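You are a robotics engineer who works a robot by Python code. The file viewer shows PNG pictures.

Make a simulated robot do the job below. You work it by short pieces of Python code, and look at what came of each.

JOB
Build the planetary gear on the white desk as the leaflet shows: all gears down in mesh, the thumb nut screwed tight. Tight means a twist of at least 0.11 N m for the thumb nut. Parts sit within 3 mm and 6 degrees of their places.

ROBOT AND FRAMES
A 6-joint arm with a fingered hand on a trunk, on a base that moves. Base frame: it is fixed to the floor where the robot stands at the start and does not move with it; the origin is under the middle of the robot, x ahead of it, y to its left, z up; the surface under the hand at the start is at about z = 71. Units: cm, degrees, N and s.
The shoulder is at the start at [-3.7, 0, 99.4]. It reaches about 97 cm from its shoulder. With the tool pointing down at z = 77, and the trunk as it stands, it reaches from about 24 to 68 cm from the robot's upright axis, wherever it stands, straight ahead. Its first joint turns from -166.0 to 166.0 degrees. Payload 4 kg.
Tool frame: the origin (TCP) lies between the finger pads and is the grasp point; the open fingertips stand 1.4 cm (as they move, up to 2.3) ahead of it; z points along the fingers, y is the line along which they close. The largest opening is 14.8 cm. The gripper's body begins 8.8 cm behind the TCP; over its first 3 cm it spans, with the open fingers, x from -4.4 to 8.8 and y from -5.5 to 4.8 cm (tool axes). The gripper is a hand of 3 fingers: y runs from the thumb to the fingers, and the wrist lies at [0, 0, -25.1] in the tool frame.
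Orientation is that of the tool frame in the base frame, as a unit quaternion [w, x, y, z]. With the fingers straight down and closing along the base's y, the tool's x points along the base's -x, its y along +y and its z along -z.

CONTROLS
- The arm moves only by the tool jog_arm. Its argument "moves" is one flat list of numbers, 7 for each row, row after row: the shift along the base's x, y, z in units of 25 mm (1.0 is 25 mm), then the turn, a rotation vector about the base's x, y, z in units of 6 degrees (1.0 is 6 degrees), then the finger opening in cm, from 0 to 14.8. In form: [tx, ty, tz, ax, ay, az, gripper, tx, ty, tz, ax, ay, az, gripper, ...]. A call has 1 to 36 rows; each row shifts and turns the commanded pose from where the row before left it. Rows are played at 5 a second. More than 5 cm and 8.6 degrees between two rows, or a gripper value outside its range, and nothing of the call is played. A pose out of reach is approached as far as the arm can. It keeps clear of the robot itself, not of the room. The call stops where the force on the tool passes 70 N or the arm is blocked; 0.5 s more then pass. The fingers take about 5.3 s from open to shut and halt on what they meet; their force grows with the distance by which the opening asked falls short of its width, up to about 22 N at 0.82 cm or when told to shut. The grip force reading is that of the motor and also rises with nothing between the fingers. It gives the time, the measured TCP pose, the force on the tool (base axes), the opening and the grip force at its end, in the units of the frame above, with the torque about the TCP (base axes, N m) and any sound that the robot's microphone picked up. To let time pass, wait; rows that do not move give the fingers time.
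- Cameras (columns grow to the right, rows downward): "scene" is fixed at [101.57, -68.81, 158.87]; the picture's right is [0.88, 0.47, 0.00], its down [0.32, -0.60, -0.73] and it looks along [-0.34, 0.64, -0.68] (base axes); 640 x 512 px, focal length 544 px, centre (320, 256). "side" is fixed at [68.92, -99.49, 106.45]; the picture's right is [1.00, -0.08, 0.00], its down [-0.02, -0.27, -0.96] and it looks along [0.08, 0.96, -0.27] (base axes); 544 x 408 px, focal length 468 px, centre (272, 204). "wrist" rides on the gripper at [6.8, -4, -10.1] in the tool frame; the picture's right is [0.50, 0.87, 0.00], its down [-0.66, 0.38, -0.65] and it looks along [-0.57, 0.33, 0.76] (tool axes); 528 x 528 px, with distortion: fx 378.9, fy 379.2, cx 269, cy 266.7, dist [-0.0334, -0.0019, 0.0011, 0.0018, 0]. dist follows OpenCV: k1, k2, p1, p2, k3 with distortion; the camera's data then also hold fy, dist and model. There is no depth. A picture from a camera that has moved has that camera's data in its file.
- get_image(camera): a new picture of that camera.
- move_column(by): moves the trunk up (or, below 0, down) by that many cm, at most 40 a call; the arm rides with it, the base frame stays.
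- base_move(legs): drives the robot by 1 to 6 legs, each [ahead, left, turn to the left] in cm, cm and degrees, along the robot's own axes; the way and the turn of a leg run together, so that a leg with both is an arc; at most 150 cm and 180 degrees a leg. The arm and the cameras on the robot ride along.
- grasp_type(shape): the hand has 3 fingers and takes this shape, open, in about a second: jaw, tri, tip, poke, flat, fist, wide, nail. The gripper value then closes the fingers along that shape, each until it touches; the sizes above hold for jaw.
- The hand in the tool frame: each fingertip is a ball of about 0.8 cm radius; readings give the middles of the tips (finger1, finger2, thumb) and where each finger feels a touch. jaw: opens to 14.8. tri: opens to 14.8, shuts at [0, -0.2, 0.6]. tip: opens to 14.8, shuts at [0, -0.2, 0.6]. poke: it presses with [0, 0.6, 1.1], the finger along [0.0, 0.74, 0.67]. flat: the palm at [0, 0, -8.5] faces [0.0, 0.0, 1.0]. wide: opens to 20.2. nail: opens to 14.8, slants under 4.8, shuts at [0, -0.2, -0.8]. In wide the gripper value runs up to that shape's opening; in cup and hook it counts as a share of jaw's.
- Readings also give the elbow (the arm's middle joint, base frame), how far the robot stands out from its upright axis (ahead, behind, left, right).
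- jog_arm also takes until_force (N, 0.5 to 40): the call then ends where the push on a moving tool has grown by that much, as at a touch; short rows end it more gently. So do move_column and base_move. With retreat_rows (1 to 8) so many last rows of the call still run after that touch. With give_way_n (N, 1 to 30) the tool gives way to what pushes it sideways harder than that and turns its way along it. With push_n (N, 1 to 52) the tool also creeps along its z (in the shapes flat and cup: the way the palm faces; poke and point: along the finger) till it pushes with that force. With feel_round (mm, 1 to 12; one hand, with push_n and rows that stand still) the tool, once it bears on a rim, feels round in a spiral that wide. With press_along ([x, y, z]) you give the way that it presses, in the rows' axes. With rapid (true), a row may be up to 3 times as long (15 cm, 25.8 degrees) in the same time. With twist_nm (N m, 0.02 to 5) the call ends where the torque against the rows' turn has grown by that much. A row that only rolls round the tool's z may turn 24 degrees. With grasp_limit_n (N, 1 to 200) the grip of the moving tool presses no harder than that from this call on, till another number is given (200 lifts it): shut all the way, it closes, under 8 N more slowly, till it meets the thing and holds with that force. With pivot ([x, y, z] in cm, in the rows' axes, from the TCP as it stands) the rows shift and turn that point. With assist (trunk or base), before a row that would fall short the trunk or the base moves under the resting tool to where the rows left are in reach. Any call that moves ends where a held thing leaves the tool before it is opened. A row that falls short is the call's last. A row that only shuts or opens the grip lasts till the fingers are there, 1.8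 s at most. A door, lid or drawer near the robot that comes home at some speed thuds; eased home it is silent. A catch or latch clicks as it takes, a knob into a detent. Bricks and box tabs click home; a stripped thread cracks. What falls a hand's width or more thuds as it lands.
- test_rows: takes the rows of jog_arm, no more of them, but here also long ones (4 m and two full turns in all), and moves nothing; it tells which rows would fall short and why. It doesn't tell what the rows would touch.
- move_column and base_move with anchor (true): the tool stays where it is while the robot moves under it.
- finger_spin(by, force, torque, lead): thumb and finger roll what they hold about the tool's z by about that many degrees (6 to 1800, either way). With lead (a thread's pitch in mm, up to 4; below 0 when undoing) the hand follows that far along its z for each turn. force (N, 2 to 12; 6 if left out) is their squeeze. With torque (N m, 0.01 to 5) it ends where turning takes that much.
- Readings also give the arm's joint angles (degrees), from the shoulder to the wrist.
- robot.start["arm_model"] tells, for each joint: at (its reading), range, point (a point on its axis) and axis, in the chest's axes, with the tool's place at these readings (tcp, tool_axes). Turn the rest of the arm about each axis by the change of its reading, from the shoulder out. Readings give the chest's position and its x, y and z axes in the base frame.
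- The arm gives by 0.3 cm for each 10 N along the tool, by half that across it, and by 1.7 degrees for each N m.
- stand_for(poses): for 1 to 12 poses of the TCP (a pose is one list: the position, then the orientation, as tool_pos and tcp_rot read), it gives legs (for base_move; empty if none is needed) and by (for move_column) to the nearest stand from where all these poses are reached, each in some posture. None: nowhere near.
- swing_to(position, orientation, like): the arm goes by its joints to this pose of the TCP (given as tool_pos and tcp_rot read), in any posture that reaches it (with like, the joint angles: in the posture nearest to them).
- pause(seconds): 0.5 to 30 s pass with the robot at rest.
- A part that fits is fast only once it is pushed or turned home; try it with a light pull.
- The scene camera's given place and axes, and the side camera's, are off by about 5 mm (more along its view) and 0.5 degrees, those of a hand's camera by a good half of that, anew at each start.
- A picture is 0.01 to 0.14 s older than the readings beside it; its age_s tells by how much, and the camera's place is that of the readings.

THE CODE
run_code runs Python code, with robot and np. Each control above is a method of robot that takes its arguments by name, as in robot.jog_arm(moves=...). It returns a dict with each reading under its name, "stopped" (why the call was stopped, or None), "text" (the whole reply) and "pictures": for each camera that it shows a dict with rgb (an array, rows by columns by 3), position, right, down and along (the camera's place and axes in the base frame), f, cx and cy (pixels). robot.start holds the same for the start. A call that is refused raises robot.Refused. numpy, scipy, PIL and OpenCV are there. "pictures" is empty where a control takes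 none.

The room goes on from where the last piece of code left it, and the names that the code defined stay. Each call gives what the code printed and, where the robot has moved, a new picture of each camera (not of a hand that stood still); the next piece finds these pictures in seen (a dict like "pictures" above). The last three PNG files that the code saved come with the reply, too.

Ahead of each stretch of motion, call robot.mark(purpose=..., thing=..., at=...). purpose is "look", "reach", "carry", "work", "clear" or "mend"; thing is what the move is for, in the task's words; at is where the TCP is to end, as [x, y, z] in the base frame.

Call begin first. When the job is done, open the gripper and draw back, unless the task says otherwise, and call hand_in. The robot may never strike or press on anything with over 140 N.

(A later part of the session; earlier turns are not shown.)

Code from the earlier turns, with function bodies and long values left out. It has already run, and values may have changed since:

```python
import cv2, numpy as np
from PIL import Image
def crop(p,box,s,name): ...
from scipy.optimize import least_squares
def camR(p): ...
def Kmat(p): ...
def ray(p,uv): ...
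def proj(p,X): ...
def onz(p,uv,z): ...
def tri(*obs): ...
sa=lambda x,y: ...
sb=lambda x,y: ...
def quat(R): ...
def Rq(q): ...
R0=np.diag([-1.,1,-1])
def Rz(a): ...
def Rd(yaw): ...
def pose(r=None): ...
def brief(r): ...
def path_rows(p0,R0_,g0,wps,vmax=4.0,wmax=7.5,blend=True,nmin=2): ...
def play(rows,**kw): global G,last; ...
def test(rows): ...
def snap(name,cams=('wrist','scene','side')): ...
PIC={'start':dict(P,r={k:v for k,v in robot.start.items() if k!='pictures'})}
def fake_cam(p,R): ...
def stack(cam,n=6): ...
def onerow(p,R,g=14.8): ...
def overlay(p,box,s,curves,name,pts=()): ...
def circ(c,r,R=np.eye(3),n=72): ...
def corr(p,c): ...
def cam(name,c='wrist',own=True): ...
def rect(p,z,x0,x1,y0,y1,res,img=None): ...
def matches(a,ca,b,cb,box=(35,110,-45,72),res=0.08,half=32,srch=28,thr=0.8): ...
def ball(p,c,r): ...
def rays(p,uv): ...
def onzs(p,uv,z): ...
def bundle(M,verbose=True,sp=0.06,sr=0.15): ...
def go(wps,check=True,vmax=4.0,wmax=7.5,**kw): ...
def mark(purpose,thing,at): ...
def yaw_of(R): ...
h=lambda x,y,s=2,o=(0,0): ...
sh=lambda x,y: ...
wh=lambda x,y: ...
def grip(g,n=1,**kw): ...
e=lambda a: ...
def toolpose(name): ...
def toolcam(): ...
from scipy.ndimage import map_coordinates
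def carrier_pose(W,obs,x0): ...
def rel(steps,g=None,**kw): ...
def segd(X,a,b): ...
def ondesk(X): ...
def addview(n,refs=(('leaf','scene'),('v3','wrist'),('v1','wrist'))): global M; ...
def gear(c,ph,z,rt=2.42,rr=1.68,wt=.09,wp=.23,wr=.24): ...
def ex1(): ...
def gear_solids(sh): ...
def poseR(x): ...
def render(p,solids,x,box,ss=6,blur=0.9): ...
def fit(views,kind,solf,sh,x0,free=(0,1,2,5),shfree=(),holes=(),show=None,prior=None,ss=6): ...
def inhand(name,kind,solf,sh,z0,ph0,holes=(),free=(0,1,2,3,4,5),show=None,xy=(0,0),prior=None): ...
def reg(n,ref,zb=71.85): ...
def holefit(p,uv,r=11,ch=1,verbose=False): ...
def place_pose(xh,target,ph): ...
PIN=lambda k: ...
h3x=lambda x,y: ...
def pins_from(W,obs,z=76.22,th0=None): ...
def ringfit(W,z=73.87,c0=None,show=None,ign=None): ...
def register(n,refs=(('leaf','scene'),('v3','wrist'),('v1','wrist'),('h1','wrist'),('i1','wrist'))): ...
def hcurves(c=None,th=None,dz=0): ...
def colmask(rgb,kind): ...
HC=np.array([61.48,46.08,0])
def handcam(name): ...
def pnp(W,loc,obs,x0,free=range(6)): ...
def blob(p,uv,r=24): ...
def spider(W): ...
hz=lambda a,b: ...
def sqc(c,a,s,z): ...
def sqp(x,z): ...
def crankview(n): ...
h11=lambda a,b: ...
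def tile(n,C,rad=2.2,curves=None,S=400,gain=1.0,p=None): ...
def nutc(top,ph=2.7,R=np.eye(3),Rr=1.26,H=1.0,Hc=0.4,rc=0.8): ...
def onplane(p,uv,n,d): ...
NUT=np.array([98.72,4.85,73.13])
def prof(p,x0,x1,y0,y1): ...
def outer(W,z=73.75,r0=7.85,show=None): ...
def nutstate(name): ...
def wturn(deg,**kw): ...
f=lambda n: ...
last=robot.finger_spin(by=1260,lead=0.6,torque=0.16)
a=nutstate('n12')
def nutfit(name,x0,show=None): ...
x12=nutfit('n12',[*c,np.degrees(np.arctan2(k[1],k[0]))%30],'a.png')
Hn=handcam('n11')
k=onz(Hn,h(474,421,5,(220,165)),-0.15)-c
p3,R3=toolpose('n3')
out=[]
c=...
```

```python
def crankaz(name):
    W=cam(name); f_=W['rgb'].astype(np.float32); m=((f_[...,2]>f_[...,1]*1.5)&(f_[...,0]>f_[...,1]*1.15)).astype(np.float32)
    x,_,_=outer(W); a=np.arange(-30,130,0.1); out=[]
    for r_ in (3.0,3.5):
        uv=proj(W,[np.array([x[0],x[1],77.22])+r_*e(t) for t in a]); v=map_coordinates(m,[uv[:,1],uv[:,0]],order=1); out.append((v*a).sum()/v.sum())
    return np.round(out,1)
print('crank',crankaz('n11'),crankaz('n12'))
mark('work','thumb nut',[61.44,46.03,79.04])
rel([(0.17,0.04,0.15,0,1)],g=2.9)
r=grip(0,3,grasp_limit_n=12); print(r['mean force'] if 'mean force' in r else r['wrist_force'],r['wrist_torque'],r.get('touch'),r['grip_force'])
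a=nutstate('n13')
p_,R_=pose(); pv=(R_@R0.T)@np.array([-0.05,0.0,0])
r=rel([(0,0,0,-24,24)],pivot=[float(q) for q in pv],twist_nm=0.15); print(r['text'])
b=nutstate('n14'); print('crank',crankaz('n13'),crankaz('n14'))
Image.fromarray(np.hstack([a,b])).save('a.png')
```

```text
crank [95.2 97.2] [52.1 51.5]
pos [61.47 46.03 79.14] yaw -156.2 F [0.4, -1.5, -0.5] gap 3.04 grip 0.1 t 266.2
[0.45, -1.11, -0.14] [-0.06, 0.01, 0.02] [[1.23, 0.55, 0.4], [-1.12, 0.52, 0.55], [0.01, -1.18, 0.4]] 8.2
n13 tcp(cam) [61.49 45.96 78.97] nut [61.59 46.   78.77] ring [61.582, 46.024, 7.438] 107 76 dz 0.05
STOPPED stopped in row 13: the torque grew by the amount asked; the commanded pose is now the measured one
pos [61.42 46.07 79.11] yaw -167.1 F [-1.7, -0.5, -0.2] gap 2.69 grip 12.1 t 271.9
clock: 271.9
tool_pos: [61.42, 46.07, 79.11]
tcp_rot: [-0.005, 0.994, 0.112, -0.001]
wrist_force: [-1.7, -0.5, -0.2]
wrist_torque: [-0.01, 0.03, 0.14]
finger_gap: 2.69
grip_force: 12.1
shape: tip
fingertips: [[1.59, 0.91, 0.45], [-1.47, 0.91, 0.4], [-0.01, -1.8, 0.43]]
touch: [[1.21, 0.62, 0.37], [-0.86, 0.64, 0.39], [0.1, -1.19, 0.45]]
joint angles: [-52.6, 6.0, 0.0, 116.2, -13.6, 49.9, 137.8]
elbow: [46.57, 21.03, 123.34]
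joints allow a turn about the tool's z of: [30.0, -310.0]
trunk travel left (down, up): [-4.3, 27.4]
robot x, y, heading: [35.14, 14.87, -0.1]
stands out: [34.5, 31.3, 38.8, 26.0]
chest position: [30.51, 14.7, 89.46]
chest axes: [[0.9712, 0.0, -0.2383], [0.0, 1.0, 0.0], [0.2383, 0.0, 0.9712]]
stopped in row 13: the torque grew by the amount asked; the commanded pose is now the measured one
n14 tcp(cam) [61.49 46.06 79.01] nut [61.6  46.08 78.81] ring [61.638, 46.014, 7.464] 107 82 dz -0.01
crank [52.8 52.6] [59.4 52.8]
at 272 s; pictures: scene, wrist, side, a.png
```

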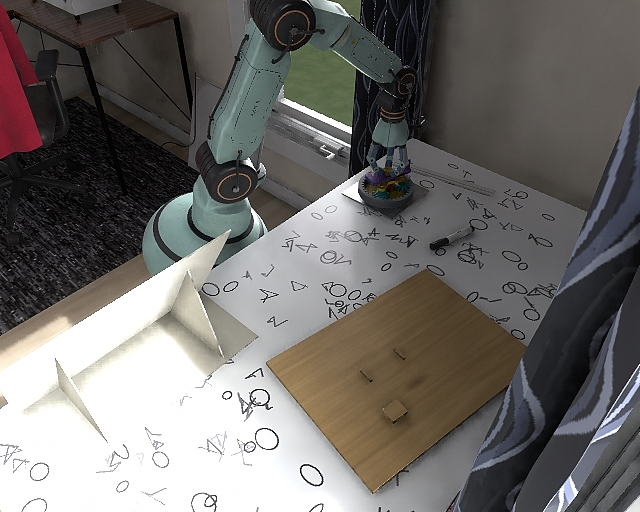

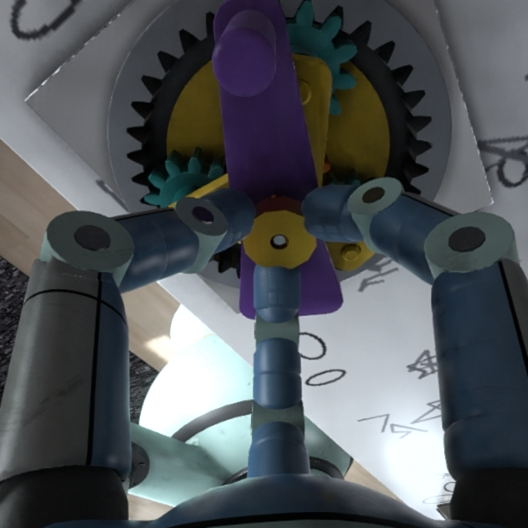

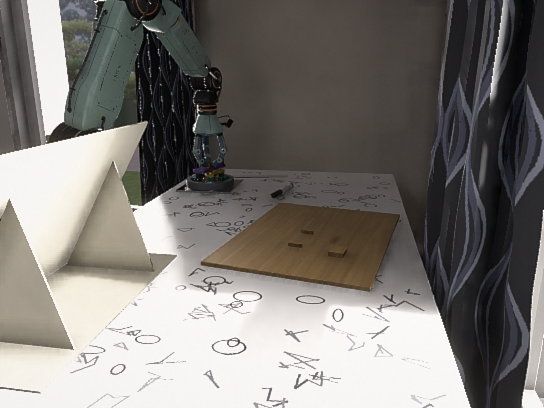

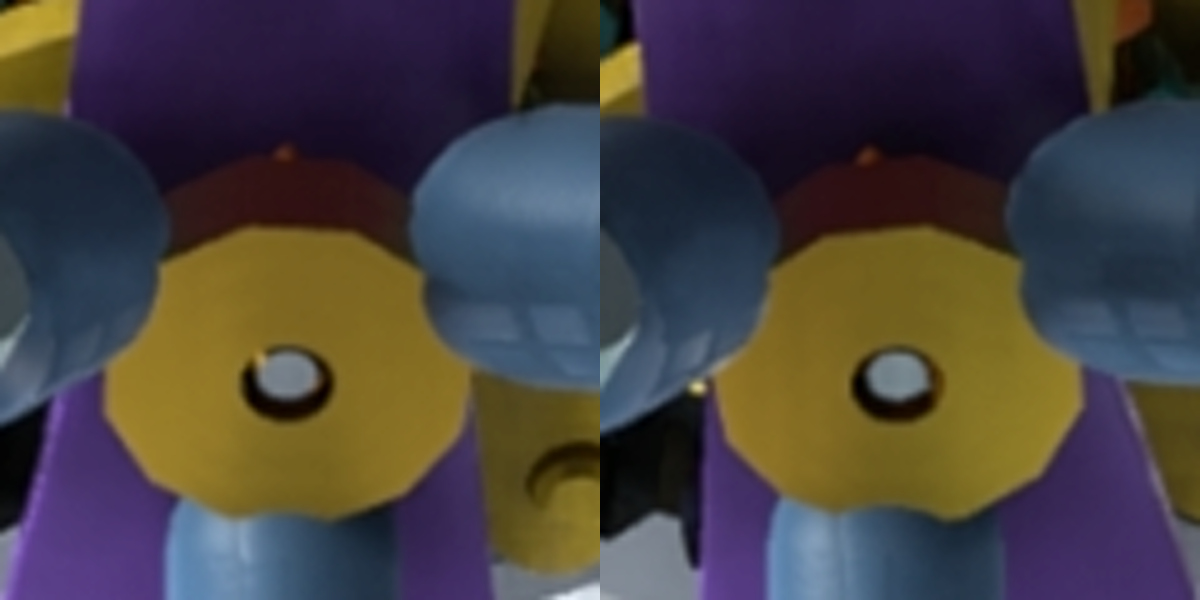

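```python
ph={}
for n,x0 in [('n12',[-0.37,-0.06,0.12,11.8]),('n13',[-0.2,-0.08,-0.05,12]),('n14',[-0.2,-0.03,-0.05,22])]:
    x=nutfit(n,x0)[0]; y=yaw_of(toolpose(n)[1]); ph[n]=(x[3]+y)%30; print(n,x,round(y,1),'nut phase',round(ph[n],1),'ring',ringfit(cam(n),73.75)[0].round(2))
if abs((ph['n14']-ph['n12']+15)%30-15)<5:
    p0,R_=pose(); y=yaw_of(R_); end=np.array([57.0,40.5,95.0])
    mark('clear','thumb nut',end)
    r=grip(3.6,1); print(r['finger_gap'],r.get('touch'),r['wrist_torque'])
    p0,R_=pose()
    go([(p0+[0,0,2.0],R_,3.8),(p0+[0,0,6.0],Rd(y),4.6),(end,Rd(y),6.5)],vmax=3.0)
    snap('fin'); print(last['text'])
    W=cam('fin'); W['rgb']=np.clip(stack('wrist',8)['rgbf']*1.4,0,255).astype(np.uint8); crop(W,(0,0,528,400),2,'a.png')
    out=[]
    for c in ('side','scene'):
        S=stack(c,12); C=dict(cam('leaf',c),rgb=np.clip(S['rgbf']*1.8,0,255).astype(np.uint8)); uv=proj(C,[HC[0],HC[1],75.5])[0].astype(int)
        out.append(overlay(C,(uv[0]-38,uv[1]-38,uv[0]+38,uv[1]+38),8,[],None))
    Image.fromarray(np.hstack(out)).save('b.png')
    Image.fromarray(np.hstack([PIC['start']['scene']['rgb'],PIC['fin']['scene']['rgb']])).save('c.png')
```

```text
n12 [-0.36 -0.06  0.12 11.82] -156.3 nut phase 5.6 ring 5.23
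n13 [-0.22 -0.11  0.02 11.25] -156.3 nut phase 5.0 ring 5.22
n14 [-0.25 -0.05  0.02 22.35] -167.2 nut phase 5.1 ring 5.15
3.59 None [0.0, -0.03, 0.01]
8 rows; pos [56.99 40.28 94.87] err [-0.01 -0.22 -0.13] rot err [ 0.24 -0.09  0.  ] F [-0.1, 0.5, 0.0] gap 6.4 grip 0.0
clock: 275.3
tool_pos: [56.99, 40.28, 94.87]
tcp_rot: [-0.002, 0.994, 0.112, 0.001]
wrist_force: [-0.1, 0.5, 0.0]
wrist_torque: [-0.02, 0.01, 0.0]
finger_gap: 6.4
grip_force: 0.0
shape: tip
fingertips: [[3.55, 1.99, 0.66], [-3.37, 2.01, 0.58], [-0.12, -4.01, 0.54]]
joint angles: [-58.8, -13.3, 0.0, 111.7, -12.2, 74.5, 138.2]
elbow: [39.85, 10.64, 125.66]
joints allow a turn about the tool's z of: [30.0, -310.0]
trunk travel left (down, up): [-4.3, 27.4]
robot x, y, heading: [35.13, 14.87, -0.1]
stands out: [30.0, 31.3, 33.5, 26.0]
chest position: [30.52, 14.71, 89.46]
chest axes: [[0.9712, 0.0, -0.2384], [0.0, 1.0, -0.0001], [0.2384, 0.0001, 0.9712]]
at 275 s; pictures: scene, wrist, side, a.png, b.png, c.png
```

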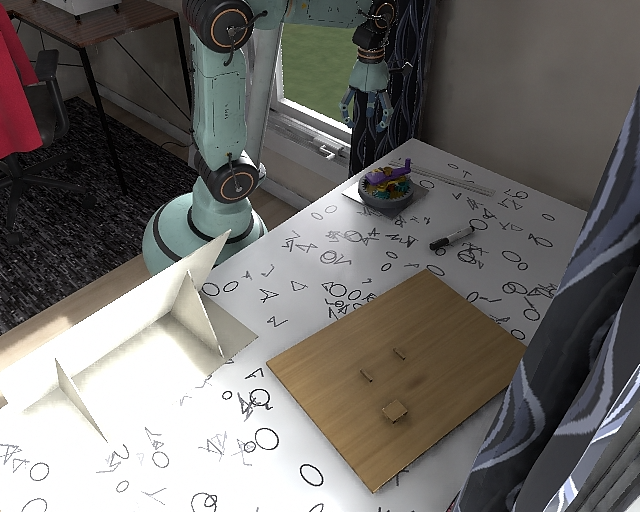

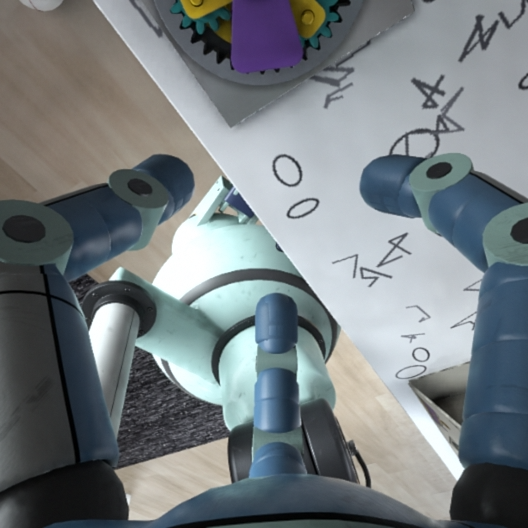

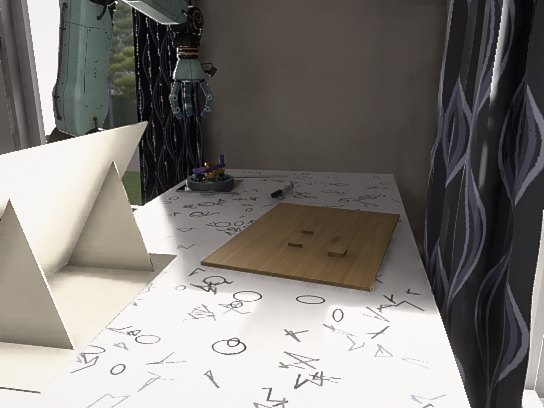

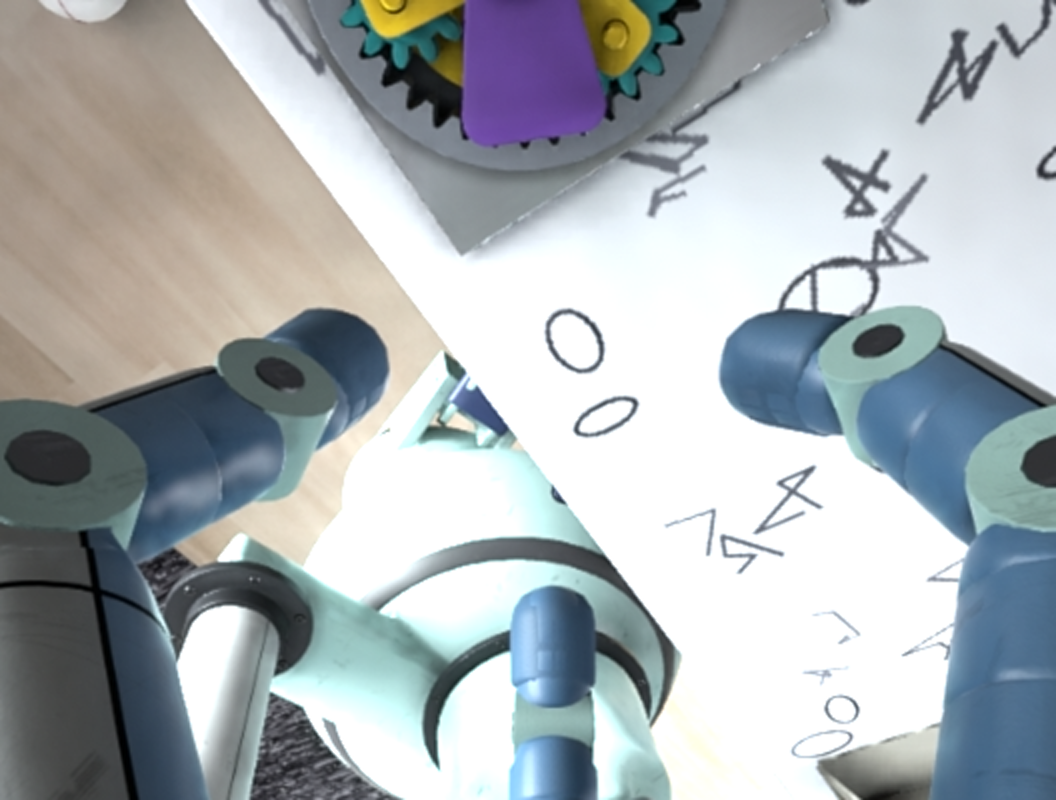

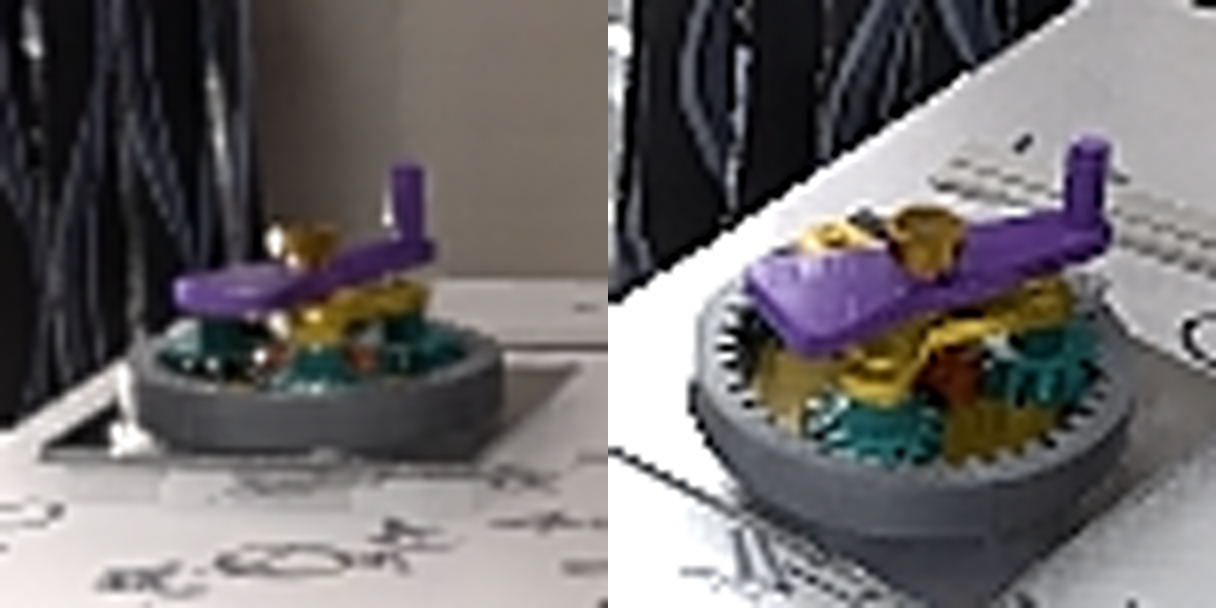

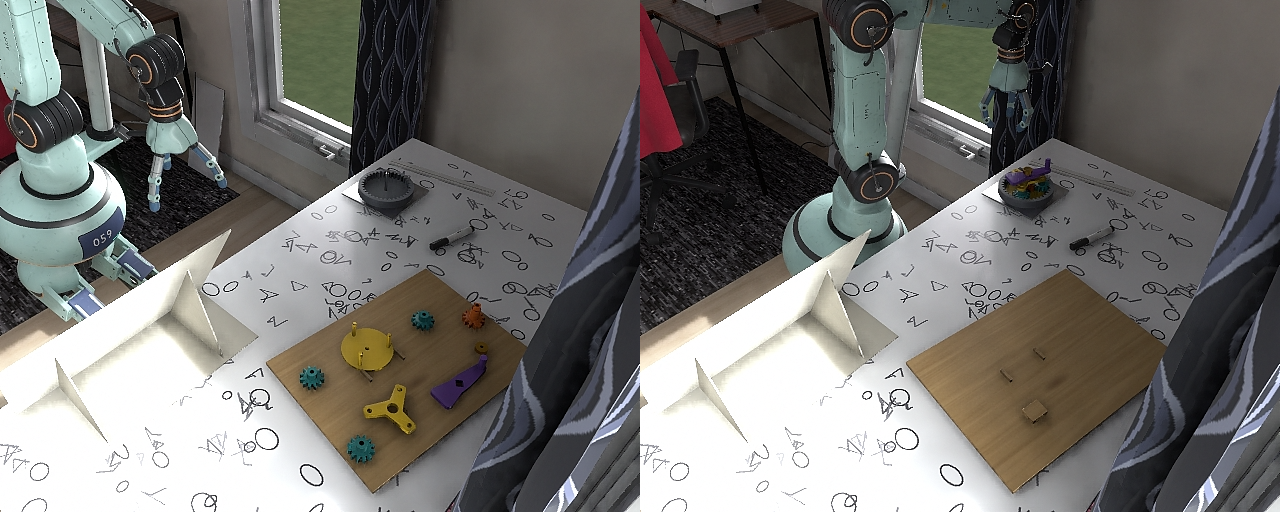

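Request:
hand_in()

```text
Handed in.
```

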